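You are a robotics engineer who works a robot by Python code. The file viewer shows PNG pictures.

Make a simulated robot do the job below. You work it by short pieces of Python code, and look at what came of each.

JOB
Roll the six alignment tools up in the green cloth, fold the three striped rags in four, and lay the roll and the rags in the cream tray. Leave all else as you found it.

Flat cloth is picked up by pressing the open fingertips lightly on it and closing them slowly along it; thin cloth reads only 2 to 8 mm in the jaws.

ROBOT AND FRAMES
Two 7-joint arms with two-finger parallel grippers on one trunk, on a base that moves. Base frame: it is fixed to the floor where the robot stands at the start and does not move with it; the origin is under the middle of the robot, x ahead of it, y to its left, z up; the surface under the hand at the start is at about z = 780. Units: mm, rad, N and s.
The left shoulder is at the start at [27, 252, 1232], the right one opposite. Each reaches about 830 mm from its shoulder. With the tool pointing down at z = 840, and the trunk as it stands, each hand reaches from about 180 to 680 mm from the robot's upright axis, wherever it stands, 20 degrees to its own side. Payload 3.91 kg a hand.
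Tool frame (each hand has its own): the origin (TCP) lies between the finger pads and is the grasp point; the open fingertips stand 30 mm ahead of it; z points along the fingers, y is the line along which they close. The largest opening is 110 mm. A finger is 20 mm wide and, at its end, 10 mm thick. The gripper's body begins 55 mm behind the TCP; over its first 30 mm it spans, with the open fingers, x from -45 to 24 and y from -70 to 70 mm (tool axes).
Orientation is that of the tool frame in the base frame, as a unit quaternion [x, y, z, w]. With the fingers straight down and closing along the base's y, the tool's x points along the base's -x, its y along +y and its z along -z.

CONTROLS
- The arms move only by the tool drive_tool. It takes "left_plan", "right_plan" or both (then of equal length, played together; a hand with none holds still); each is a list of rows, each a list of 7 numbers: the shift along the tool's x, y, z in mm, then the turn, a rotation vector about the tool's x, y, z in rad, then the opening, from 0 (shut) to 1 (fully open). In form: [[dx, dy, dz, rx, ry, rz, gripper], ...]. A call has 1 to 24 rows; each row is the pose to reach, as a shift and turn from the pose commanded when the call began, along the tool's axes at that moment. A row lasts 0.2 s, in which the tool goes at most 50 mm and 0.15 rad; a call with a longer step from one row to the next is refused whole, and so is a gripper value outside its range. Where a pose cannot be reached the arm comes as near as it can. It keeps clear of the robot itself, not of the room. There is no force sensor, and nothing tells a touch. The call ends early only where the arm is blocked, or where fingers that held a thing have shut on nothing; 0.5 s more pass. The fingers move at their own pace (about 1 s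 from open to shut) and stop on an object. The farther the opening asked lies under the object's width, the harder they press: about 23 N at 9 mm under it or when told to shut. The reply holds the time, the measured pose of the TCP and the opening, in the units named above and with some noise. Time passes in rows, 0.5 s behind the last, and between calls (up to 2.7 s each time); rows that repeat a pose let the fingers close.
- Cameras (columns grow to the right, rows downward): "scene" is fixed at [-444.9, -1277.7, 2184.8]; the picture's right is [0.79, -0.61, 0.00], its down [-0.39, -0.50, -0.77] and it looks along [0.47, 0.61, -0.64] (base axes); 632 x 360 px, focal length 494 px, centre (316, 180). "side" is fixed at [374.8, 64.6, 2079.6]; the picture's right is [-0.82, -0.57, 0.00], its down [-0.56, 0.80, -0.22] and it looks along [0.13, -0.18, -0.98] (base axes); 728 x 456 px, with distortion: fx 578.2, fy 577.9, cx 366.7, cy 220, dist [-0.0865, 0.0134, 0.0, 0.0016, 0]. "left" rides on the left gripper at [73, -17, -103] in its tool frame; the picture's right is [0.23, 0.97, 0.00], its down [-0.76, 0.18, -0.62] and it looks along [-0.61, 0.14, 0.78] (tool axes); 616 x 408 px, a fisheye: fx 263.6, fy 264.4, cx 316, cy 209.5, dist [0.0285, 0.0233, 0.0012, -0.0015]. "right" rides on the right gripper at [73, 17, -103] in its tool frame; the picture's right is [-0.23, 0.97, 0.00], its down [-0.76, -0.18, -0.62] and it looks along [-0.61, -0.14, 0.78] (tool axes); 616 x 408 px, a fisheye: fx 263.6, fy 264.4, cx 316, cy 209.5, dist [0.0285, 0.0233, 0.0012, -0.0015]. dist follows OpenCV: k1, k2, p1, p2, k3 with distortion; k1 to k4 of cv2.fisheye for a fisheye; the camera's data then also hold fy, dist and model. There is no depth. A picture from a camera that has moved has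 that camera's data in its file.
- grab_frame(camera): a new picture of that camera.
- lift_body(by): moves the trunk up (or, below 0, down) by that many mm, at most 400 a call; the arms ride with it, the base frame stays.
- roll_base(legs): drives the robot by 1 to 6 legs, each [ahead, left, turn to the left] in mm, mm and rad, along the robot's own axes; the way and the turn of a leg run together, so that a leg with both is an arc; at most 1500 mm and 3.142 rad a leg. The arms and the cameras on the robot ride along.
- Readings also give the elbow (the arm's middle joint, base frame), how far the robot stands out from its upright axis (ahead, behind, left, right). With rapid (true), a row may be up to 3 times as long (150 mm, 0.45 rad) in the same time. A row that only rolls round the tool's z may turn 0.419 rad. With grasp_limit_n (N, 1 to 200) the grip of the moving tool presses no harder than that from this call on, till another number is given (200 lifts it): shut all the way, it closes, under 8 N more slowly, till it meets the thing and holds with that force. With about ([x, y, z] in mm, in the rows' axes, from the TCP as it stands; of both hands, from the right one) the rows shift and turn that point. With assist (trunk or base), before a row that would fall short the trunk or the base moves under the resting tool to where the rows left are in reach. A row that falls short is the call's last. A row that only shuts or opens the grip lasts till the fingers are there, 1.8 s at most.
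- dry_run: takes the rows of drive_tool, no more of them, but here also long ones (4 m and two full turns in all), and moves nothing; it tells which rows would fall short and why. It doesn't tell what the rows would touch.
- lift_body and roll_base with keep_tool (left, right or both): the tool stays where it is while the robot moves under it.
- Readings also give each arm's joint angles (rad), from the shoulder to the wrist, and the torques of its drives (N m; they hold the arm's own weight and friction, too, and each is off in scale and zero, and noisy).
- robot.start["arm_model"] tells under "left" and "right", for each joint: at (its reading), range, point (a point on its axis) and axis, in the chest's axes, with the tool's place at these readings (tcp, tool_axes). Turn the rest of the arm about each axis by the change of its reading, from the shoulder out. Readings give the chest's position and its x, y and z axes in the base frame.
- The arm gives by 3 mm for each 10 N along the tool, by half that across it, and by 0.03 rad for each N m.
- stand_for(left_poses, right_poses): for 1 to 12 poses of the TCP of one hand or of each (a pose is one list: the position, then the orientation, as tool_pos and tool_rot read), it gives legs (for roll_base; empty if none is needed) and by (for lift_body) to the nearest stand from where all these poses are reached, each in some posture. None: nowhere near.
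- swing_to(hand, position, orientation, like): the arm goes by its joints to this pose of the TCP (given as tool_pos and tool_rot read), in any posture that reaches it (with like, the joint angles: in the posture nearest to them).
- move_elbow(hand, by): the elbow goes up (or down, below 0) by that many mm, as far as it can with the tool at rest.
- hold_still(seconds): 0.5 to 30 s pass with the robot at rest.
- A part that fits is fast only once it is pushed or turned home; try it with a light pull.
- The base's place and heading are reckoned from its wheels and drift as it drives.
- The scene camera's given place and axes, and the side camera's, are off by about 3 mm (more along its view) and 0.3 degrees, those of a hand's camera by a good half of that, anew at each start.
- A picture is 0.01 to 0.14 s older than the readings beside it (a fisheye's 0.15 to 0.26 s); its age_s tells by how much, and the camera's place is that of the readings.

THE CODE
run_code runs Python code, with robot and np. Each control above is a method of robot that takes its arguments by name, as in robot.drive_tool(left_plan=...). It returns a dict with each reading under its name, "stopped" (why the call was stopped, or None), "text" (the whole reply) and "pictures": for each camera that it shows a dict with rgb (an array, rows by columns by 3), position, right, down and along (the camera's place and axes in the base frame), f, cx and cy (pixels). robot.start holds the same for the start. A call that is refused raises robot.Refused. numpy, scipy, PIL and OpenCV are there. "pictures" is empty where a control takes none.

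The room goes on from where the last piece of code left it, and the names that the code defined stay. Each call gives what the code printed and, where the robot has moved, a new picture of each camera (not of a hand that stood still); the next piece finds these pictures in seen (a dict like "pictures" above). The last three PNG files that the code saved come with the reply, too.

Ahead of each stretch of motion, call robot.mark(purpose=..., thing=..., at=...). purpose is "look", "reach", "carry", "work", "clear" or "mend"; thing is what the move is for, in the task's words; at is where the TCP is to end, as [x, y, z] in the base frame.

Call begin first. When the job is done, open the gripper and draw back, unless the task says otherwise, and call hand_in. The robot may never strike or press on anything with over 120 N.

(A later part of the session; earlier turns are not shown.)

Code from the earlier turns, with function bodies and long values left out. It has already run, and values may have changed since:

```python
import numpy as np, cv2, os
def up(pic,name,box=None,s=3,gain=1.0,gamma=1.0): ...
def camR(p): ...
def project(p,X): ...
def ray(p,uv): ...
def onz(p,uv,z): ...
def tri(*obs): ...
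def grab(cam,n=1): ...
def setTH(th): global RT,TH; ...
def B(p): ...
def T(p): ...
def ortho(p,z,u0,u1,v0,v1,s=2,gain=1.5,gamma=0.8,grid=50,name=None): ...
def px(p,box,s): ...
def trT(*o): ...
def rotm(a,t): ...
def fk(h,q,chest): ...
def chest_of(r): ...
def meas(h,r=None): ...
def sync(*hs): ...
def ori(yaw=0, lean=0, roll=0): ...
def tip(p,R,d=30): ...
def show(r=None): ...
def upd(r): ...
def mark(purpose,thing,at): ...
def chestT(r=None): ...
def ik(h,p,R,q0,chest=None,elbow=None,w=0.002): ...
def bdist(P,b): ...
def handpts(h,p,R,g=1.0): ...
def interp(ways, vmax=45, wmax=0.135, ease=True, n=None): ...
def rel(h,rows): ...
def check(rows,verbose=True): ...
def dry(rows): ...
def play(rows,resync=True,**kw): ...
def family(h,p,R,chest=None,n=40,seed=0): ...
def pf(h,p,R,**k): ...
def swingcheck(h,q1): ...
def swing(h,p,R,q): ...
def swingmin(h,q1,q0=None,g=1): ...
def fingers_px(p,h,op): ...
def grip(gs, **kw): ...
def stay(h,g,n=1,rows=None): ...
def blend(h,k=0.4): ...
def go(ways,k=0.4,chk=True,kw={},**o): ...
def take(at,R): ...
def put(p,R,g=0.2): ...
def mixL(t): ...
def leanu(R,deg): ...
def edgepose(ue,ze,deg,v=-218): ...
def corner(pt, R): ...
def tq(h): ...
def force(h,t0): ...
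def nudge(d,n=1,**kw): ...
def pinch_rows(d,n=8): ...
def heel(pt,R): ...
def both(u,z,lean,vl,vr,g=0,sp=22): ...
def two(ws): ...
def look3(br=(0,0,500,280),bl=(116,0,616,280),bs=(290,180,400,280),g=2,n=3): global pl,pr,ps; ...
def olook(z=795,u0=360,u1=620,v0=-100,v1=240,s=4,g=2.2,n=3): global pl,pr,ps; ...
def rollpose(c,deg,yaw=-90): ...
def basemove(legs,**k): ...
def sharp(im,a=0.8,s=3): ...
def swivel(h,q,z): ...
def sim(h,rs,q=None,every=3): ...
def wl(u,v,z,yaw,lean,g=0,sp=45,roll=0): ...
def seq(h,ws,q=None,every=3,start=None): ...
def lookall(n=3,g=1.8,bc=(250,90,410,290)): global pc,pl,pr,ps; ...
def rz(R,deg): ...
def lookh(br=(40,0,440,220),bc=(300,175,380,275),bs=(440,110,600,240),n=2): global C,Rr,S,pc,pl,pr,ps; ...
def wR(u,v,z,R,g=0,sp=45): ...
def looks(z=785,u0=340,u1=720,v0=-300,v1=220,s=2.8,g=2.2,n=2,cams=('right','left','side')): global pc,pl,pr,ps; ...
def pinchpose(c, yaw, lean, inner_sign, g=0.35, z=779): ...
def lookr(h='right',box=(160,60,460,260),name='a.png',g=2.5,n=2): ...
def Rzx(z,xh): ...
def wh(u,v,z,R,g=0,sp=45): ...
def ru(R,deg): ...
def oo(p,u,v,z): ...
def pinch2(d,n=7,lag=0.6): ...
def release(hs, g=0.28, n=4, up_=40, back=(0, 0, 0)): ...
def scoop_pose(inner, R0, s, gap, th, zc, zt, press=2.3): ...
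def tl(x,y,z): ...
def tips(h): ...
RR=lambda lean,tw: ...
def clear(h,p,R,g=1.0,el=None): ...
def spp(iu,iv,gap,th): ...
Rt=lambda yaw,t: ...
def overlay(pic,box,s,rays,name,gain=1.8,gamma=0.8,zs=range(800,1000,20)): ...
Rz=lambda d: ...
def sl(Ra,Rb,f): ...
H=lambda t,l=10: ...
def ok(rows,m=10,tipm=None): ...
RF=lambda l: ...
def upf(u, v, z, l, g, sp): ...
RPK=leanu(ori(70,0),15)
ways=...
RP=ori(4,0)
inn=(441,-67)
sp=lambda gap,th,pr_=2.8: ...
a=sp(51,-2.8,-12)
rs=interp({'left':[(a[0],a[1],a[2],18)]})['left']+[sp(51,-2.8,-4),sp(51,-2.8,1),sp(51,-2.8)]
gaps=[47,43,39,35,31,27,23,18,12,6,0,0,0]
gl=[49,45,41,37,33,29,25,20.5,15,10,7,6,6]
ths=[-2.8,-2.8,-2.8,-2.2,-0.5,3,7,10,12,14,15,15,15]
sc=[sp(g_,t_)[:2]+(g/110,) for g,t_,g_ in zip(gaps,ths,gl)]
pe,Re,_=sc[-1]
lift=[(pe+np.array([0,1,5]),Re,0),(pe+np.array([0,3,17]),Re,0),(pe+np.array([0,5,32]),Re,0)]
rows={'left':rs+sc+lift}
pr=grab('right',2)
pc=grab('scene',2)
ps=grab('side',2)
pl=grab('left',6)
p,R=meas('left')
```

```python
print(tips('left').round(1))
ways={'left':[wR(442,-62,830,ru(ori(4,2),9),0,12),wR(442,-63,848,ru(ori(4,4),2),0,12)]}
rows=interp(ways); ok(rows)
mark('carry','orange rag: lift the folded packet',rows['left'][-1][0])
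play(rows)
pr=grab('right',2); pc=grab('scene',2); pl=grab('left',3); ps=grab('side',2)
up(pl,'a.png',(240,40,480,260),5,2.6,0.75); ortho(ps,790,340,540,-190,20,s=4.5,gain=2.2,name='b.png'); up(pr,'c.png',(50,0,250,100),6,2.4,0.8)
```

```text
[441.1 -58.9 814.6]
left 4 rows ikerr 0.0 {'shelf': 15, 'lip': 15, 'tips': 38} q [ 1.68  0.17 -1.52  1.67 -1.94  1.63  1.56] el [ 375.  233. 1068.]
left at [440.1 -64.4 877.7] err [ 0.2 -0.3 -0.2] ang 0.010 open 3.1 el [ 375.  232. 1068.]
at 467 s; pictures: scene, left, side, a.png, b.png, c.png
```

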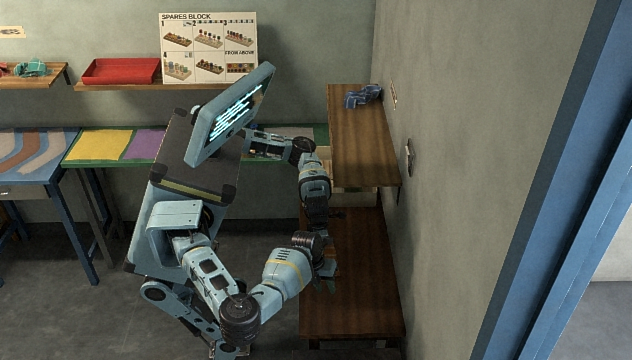

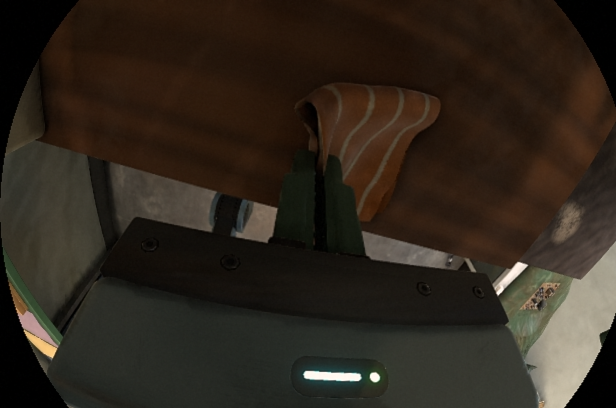

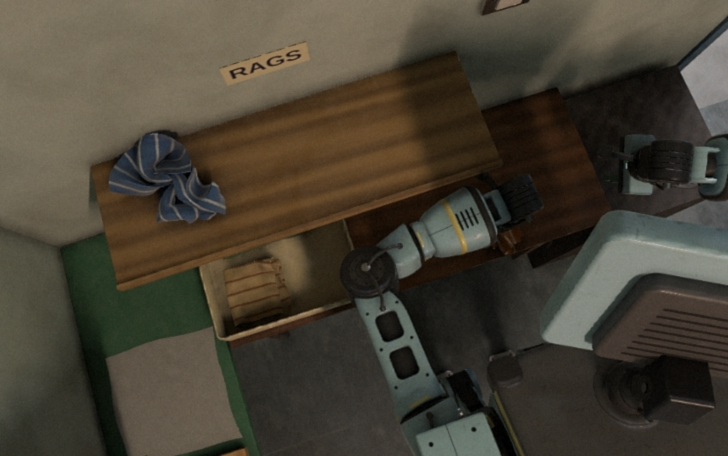

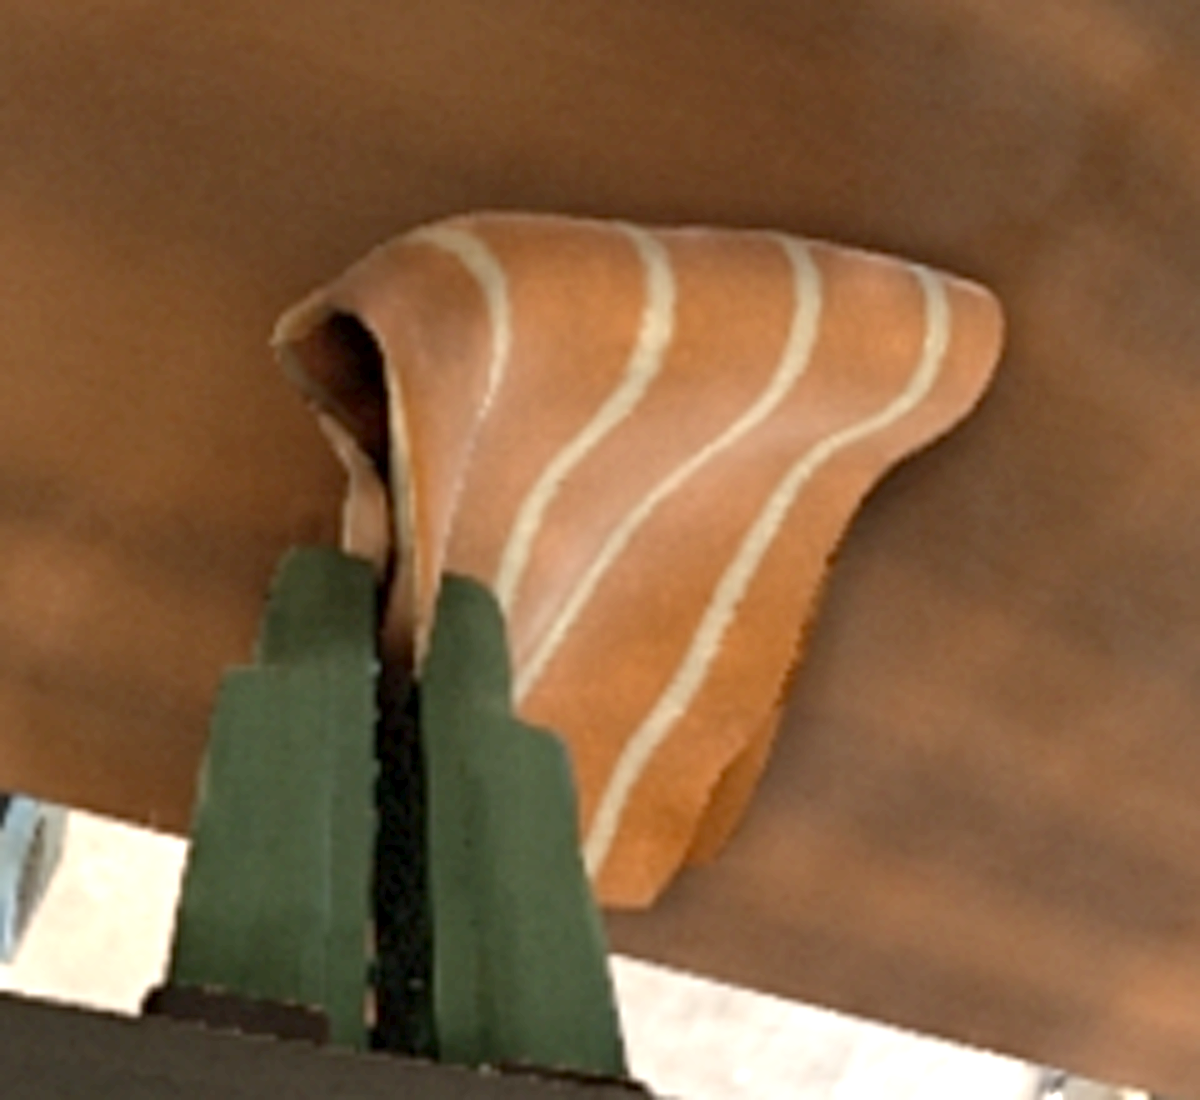

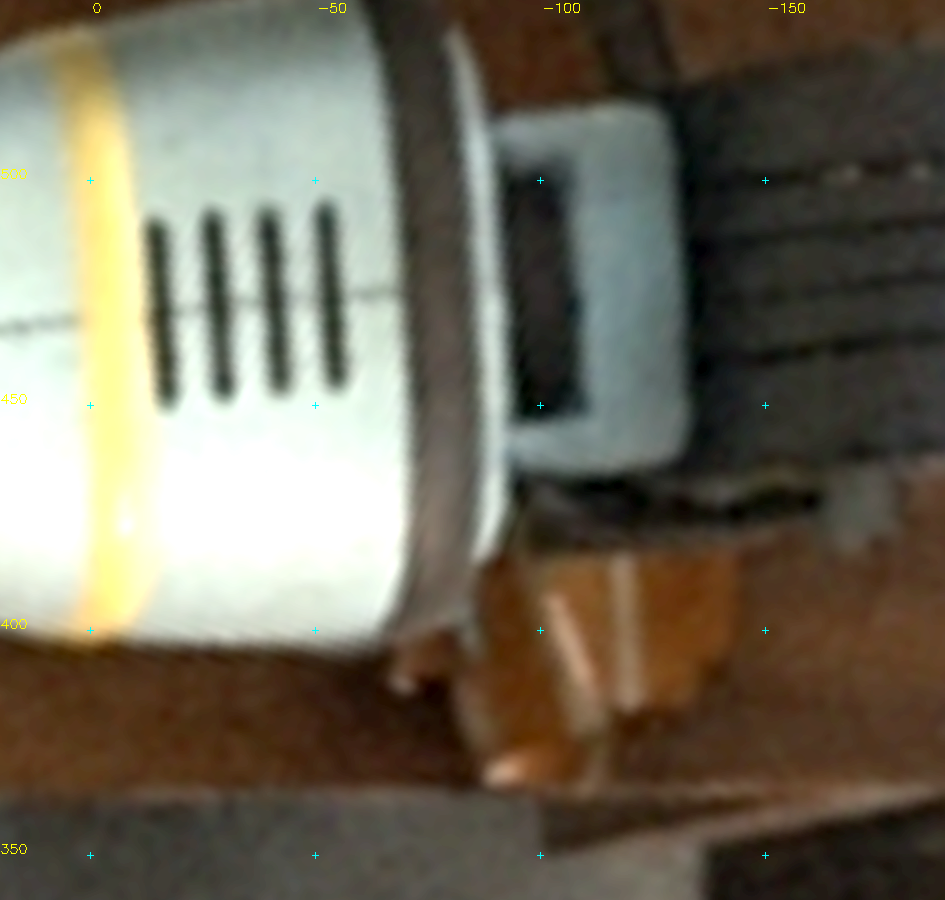

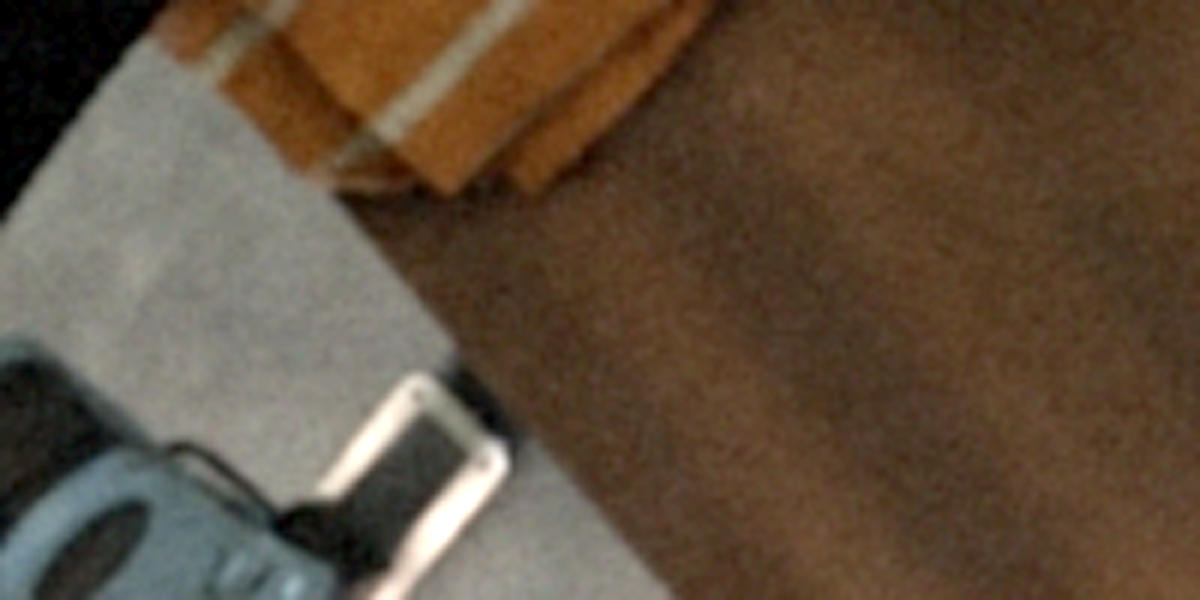

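```python
HL=lambda t,l=12: ru(ori(3,l),t)
ways={'left':[wR(445,-55,885,HL(-14,9),0,18),wR(452,-10,915,HL(-26),0,24),wR(460,80,915,HL(-34),0,28),wR(465,170,905,HL(-40),0,24)]}
rows=interp(ways); ok(rows)
w2={'left':ways['left']+[wR(466,215,898,HL(-42),0,22),wR(467,285,878,HL(-45),0,22),wR(467,345,863,HL(-48),0,20),wR(468,372,832,HL(-44),0,16),wR(468,368,803,HL(-38),0,12)]}
check(interp(w2))
mark('carry','orange rag: to the tray',rows['left'][-1][0])
play(rows)
pc=grab('scene',1); pl=grab('left',1); ps=grab('side',1)
up(pl,'a.png',None,2,2.2,0.8); up(pc,'b.png',(285,160,385,260),10,1.8,0.8); up(ps,'c.png',(300,190,460,330),7,2,0.8)
```

```text
left 13 rows ikerr 0.0 {'shelf': 15, 'lshelf': 54, 'lip': 15} q [ 1.36  1.2  -1.14  2.03 -1.46  0.9   0.79] el [ 185.  506. 1091.]
left 27 rows ikerr 0.0 {'shelf': 15, 'table': 40, 'trayR': 27, 'trayL': 53, 'trayF': 16, 'lshelf': 31, 'lip': 15, 'tips': 16} q [ 1.13  1.32 -1.11  1.52 -1.02  0.95 -0.06] el [ 139.  522. 1094.]
left at [460.  188.8 927.3] err [ 1.2  0.2 -0.4] ang 0.004 open 3.1 el [ 184.  505. 1089.]
at 471 s; pictures: scene, left, side, a.png, b.png, c.png
```

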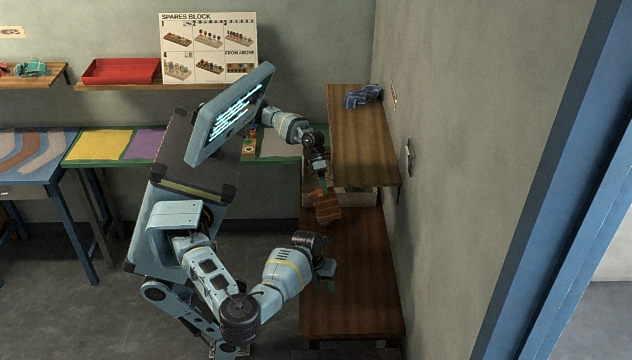

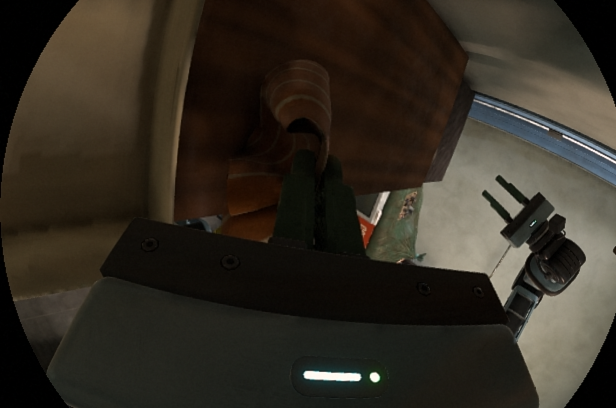

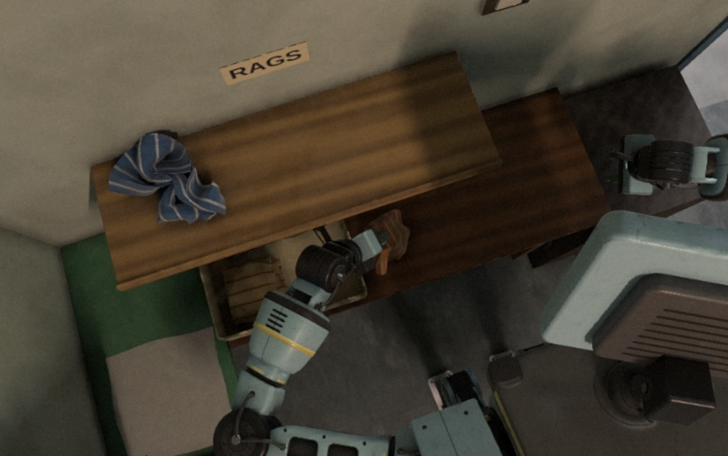

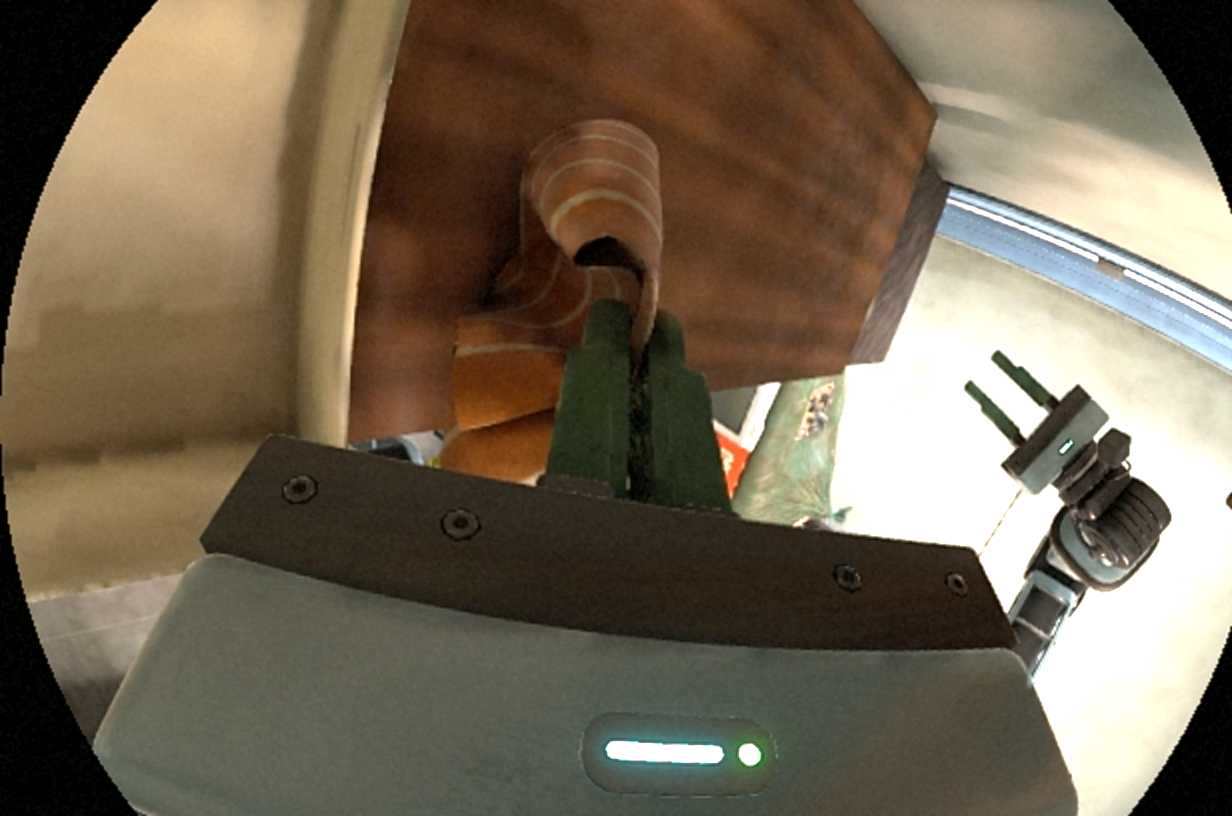

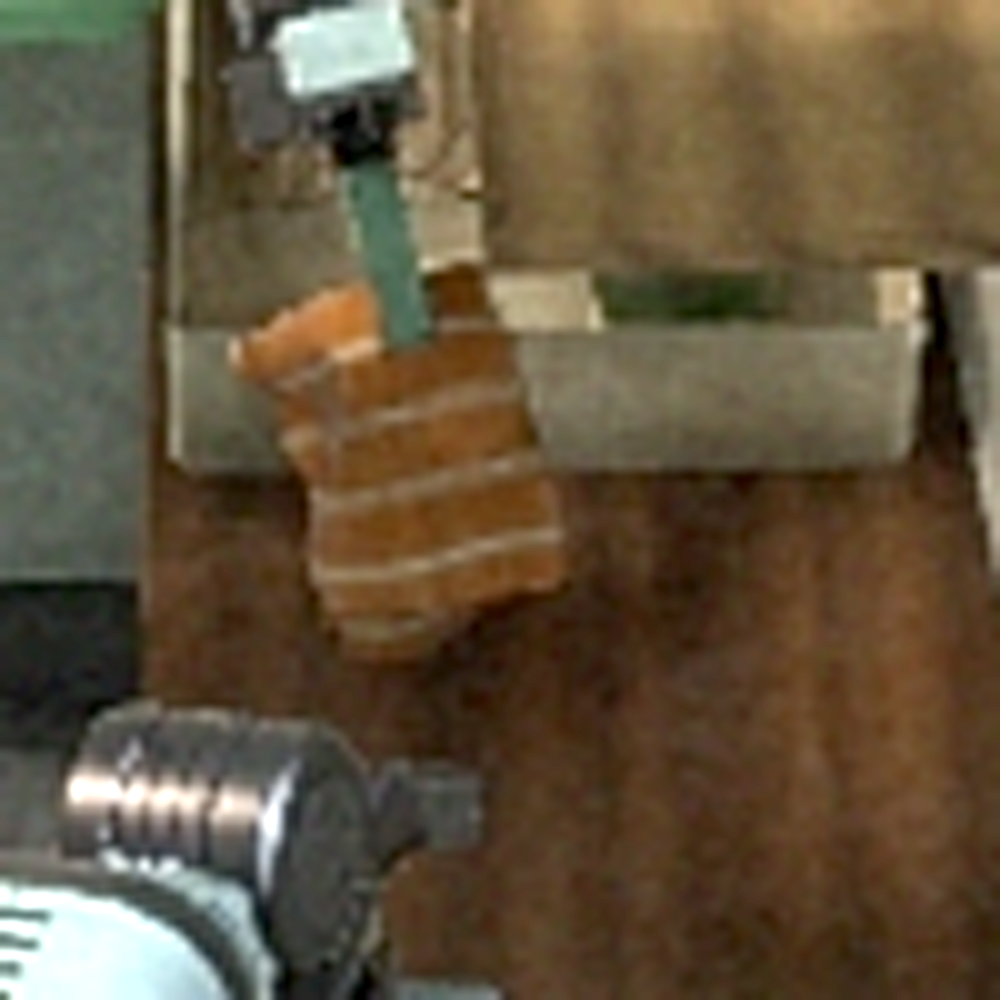

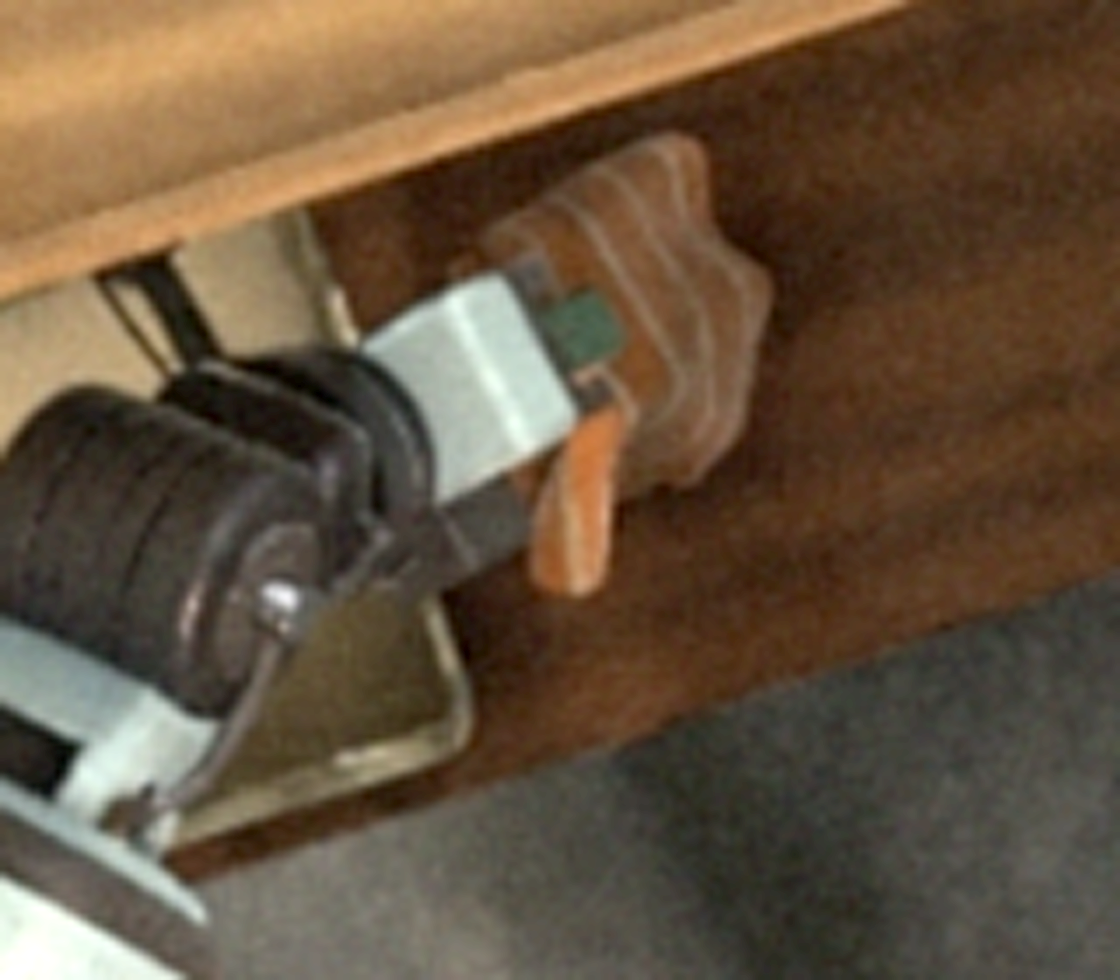

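```python
pl=grab('left',5); pc=grab('scene',4); ps=grab('side',3)
up(pl,'a.png',(200,45,360,255),5.5,3.2,0.7); up(pc,'b.png',(300,180,350,235),18,1.8,0.8); up(ps,'c.png',(355,200,420,285),12,2,0.8)
```

```text
at 471 s; pictures: a.png, b.png, c.png
```

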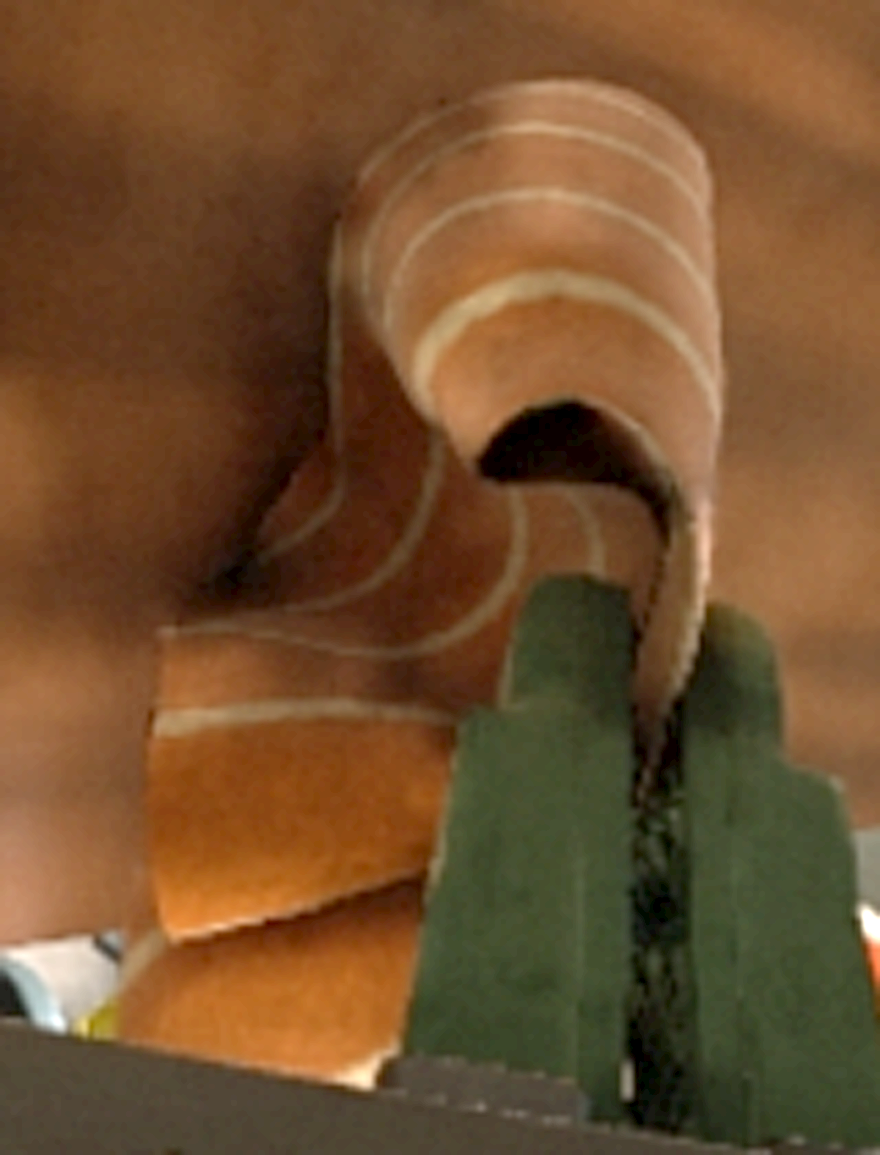

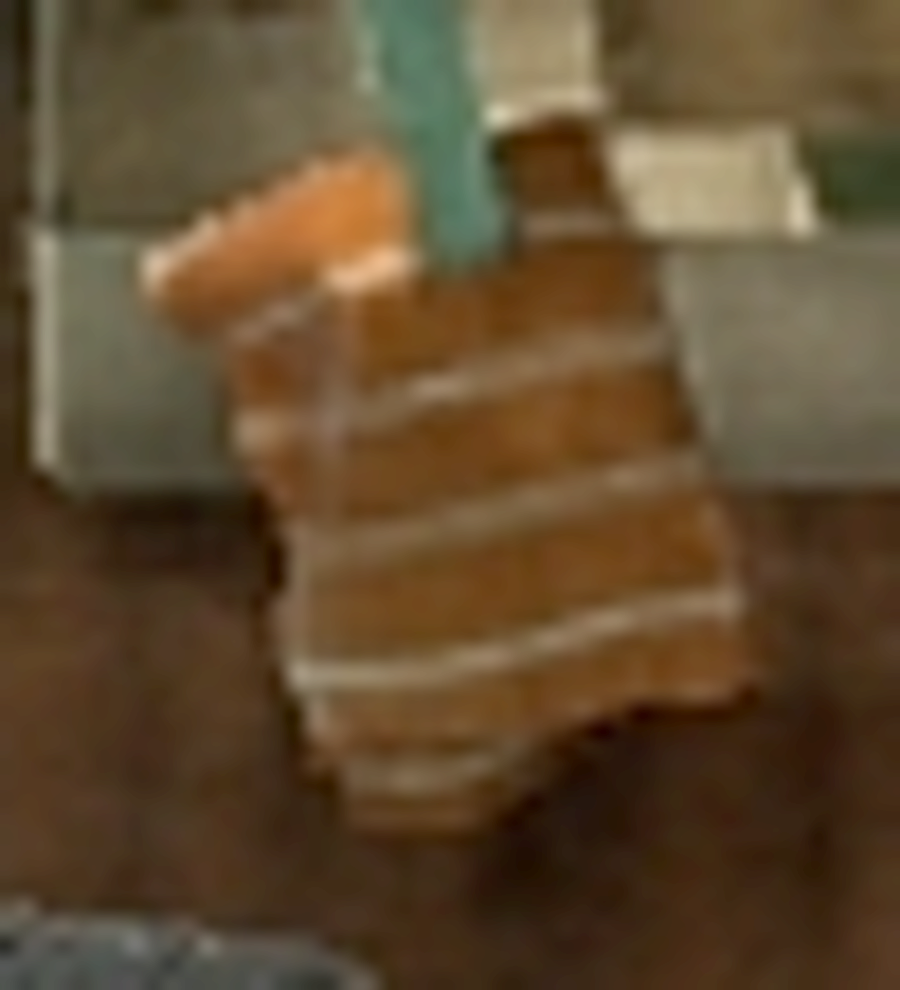

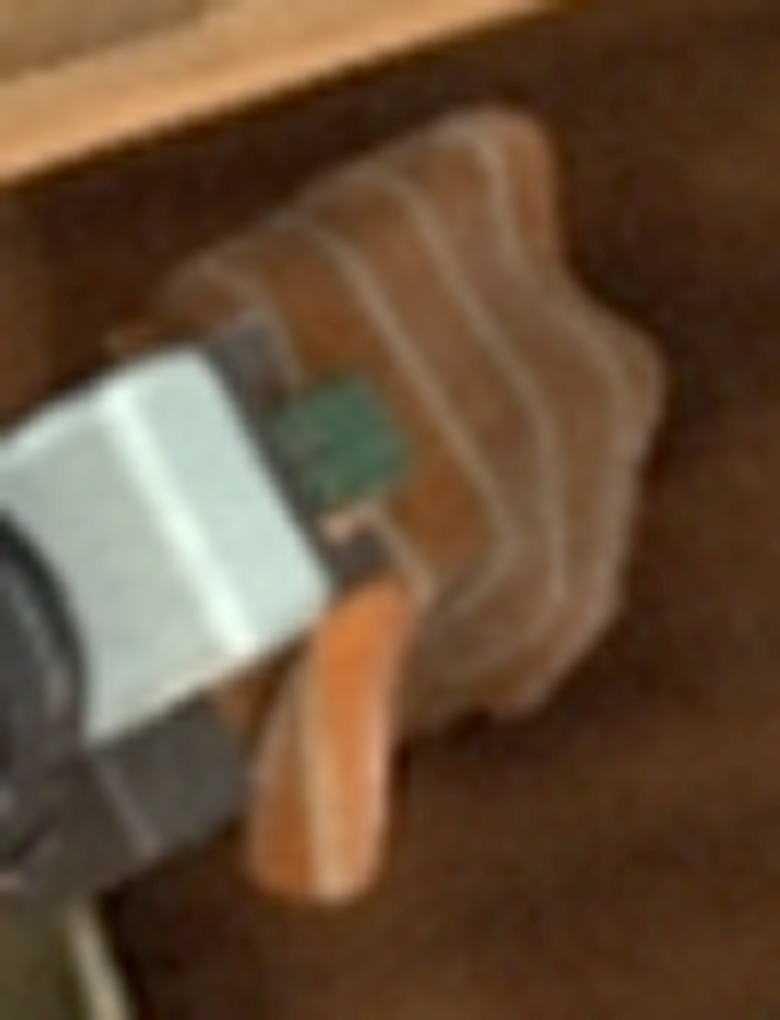

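```python
L=px(pl,(200,45,360,255),5.5); Sd=px(ps,(355,200,420,285),12); S=px(pc,(300,180,350,235),18)
print('top pair near corner',trT(L(120,1030),Sd(275,890),S(145,270)),trT(Sd(320,900),S(145,270)))
print('bottom pair corner',trT(L(170,940),Sd(235,725)))
print('far bottom',trT(Sd(500,110),S(760,690)),'near bottom',trT(Sd(660,370),S(440,830)))
for z in (850,870,890): print(z,T(onz(*L(170,940),z)).round(),T(onz(*L(160,630),z)).round())
```

```text
top pair near corner (array([402.7, 205.8, 873.5]), [[0.3, 6.9], [-0.1, 1.5], [1.7, 0.7]]) (array([398.1, 198.1, 884.4]), [[0.4, 0.9], [0.5, -0.1]])
bottom pair corner (array([431.4, 205.9, 887.5]), [[5.4, -3.2], [-1.1, 1.4]])
far bottom (array([532.4, 116.2, 832.6]), [[0.5, 1.1], [0.7, -0.2]]) near bottom (array([471.3, 100.2, 809.1]), [[2.3, 4.9], [3.0, -0.6]])
850 [404. 187. 850.] [450. 196. 850.]
870 [418. 199. 870.] [458. 206. 870.]
890 [431. 211. 890.] [466. 217. 890.]
at 471 s; pictures: none, as the robot has not moved
```

```python
ways={'left':[wR(465,205,917,HL(-40),0,18),wR(465,250,913,HL(-40),0,18),wR(465,295,880,HL(-42),0,18),wR(465,336,860,HL(-44),0,16),wR(466,360,834,HL(-40),0,13)]}
rows=interp(ways); ok(rows)
mark('carry','orange rag: into the tray',rows['left'][-1][0])
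play(rows)
pc=grab('scene',2); pl=grab('left',2); ps=grab('side',2)
up(pl,'a.png',(150,0,560,270),3,2.4,0.8); ortho(pl,788,350,620,210,450,s=4,gain=2.4,name='b.png'); ortho(ps,788,350,620,210,450,s=4,gain=2.2,name='c.png')
```

```text
left 15 rows ikerr 0.0 {'shelf': 19, 'trayR': 49, 'trayF': 19, 'lshelf': 30, 'lip': 19, 'tips': 46} q [ 1.15  1.36 -1.09  1.58 -0.99  0.98 -0.02] el [ 132.  526. 1106.]
left at [460.7 378.2 856. ] err [ 1.  -0.4 -0.7] ang 0.007 open 3.0 el [ 134.  526. 1107.]
at 474 s; pictures: scene, left, side, a.png, b.png, c.png
```

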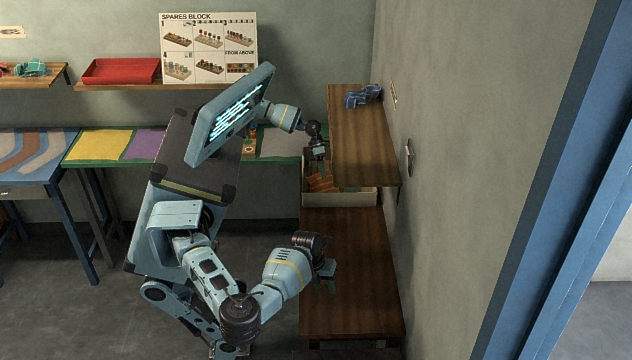

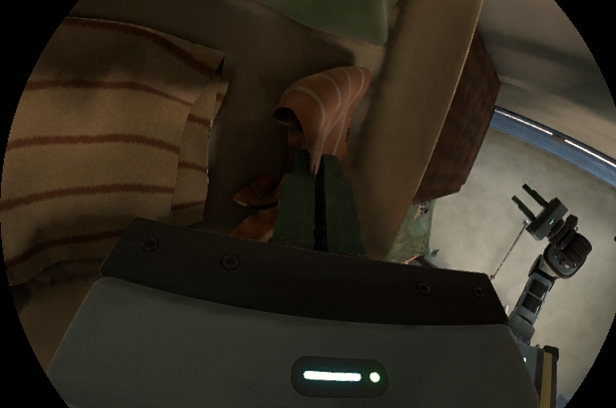

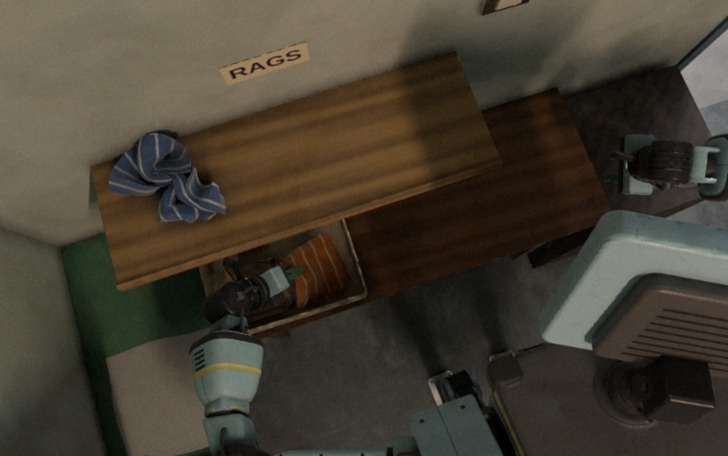

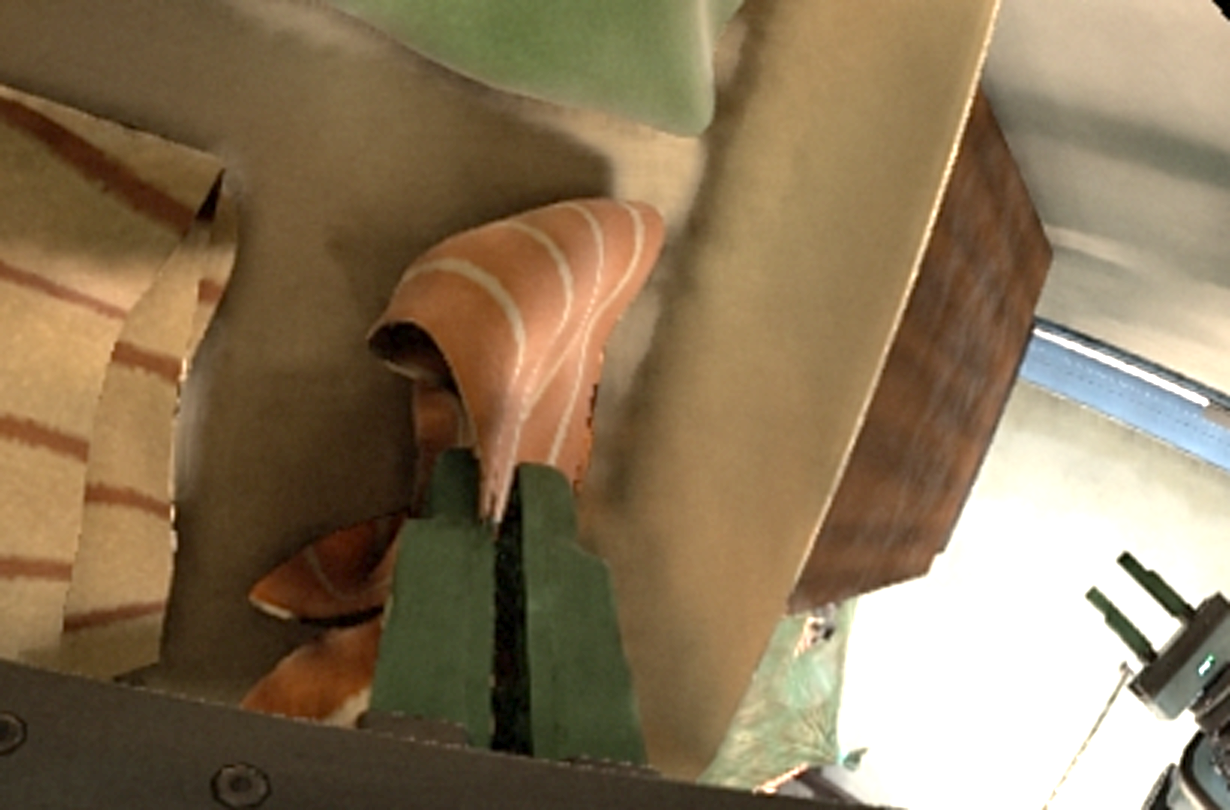

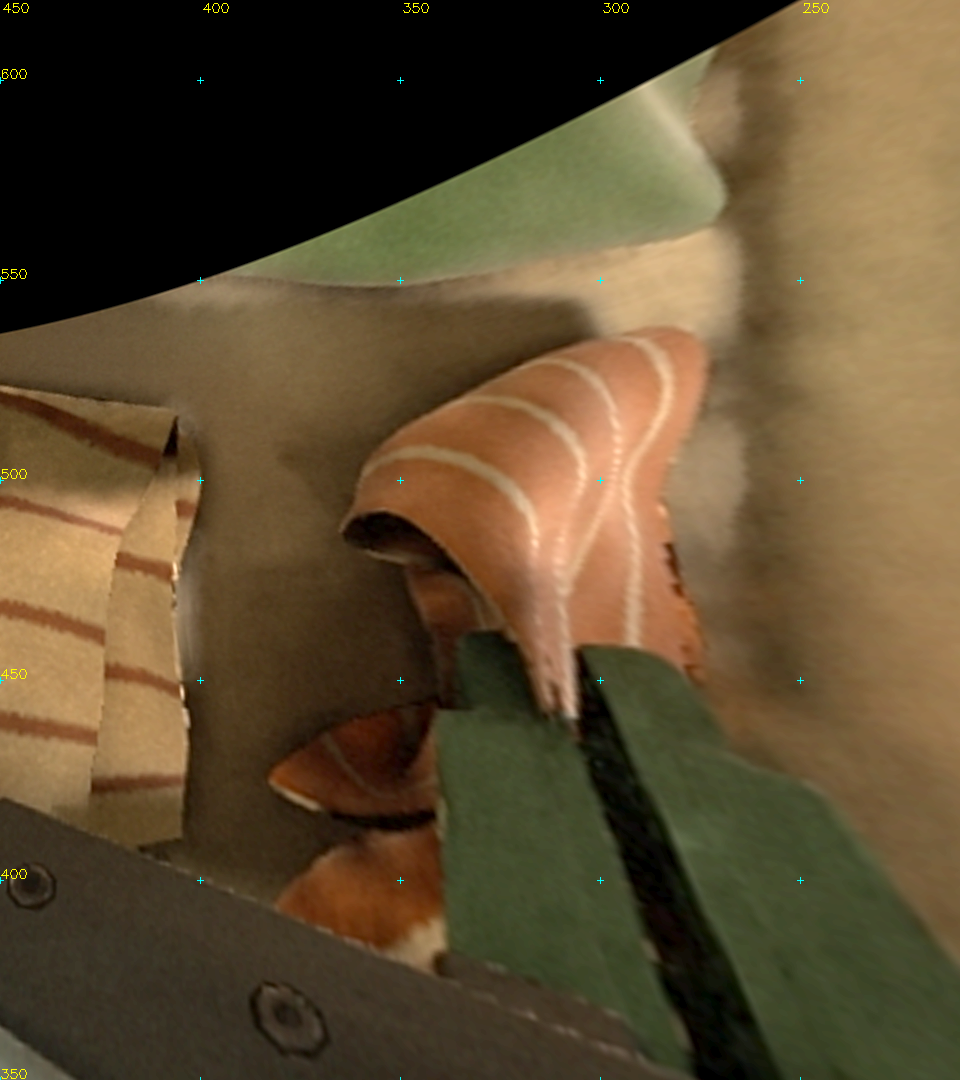

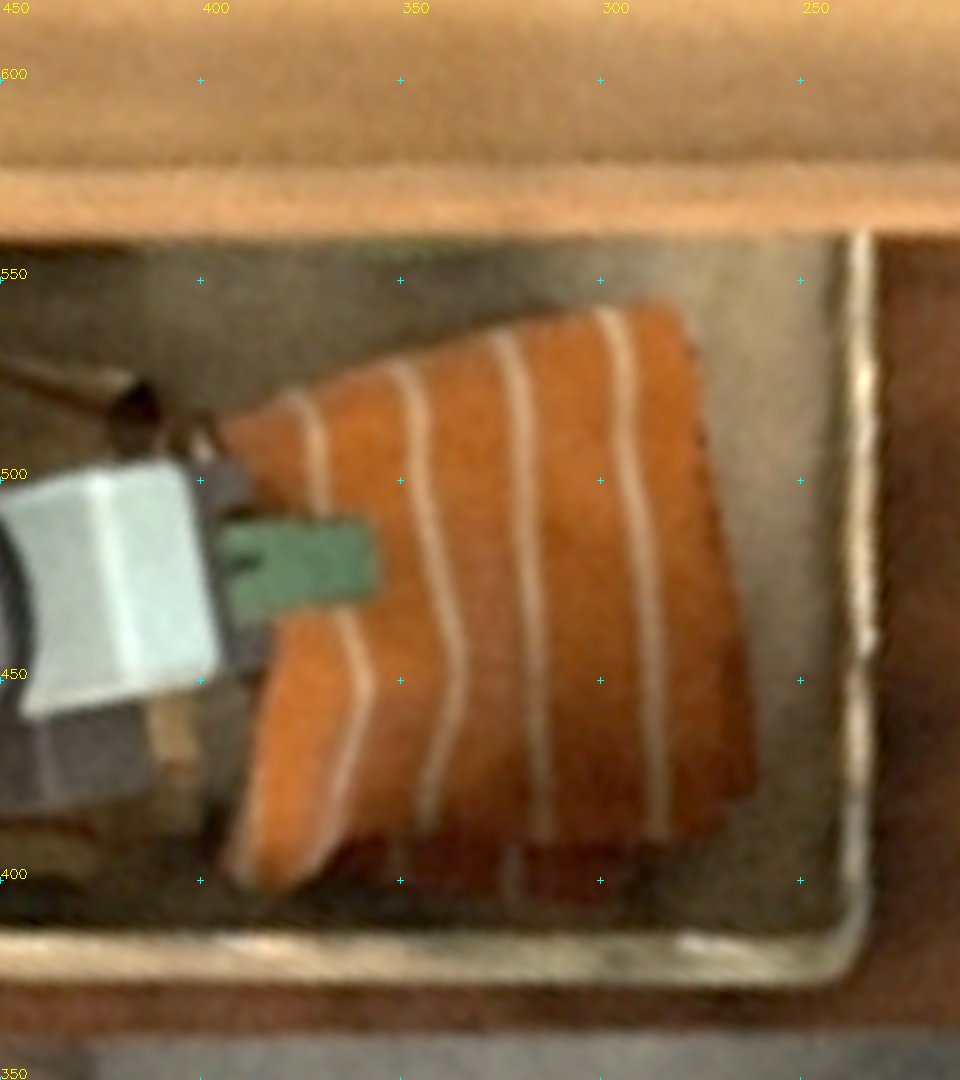

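```python
ways={'left':[wR(466,370,817,HL(-38),0,10),wR(466,374,804,HL(-35),0,8)]}
rows=interp(ways); ok(rows,tipm=10)
mark('carry','orange rag: into the tray',rows['left'][-1][0])
play(rows)
ways={'left':[wR(466,376,806,HL(-35),0.11,5),wR(466,394,817,HL(-36),0.14,10),wR(465,418,842,HL(-36),0.14,16),wR(460,420,880,HL(-34),0.2,24),wR(445,400,910,HL(-32),0.25,28)]}
rows=interp(ways); ok(rows,tipm=10)
mark('clear','orange rag: let go in the tray',rows['left'][-1][0])
play(rows)
pc=grab('scene',2); pl=grab('left',2); ps=grab('side',2)
up(pl,'a.png',(150,0,560,270),3,2.4,0.8); ortho(pl,792,350,620,210,450,s=4,gain=2.4,name='b.png'); ortho(ps,792,350,620,210,450,s=4,gain=2.2,name='c.png')
```

```text
left 5 rows ikerr 0.0 {'table': 46, 'trayL': 57, 'trayF': 13, 'lshelf': 32, 'tips': 17} q [ 1.18  1.34 -1.17  1.55 -1.07  0.93 -0.02] el [ 137.  524. 1102.]
left at [459.4 390.7 829. ] err [-0.4  0.1  0.8] ang 0.006 open 3.0 el [ 136.  525. 1102.]
left 9 rows ikerr 0.0 {'shelf': 32, 'table': 48, 'trayL': 32, 'trayF': 14, 'lshelf': 20, 'green': 53, 'lip': 32, 'tips': 15} q [ 1.29  1.53 -1.07  1.71 -1.08  1.11  0.12] el [  97.  538. 1152.]
left at [438.5 415.2 934.9] err [-0.3 -0.  -0.2] ang 0.007 open 26.1 el [  97.  538. 1152.]
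at 477 s; pictures: scene, left, side, a.png, b.png, c.png
```

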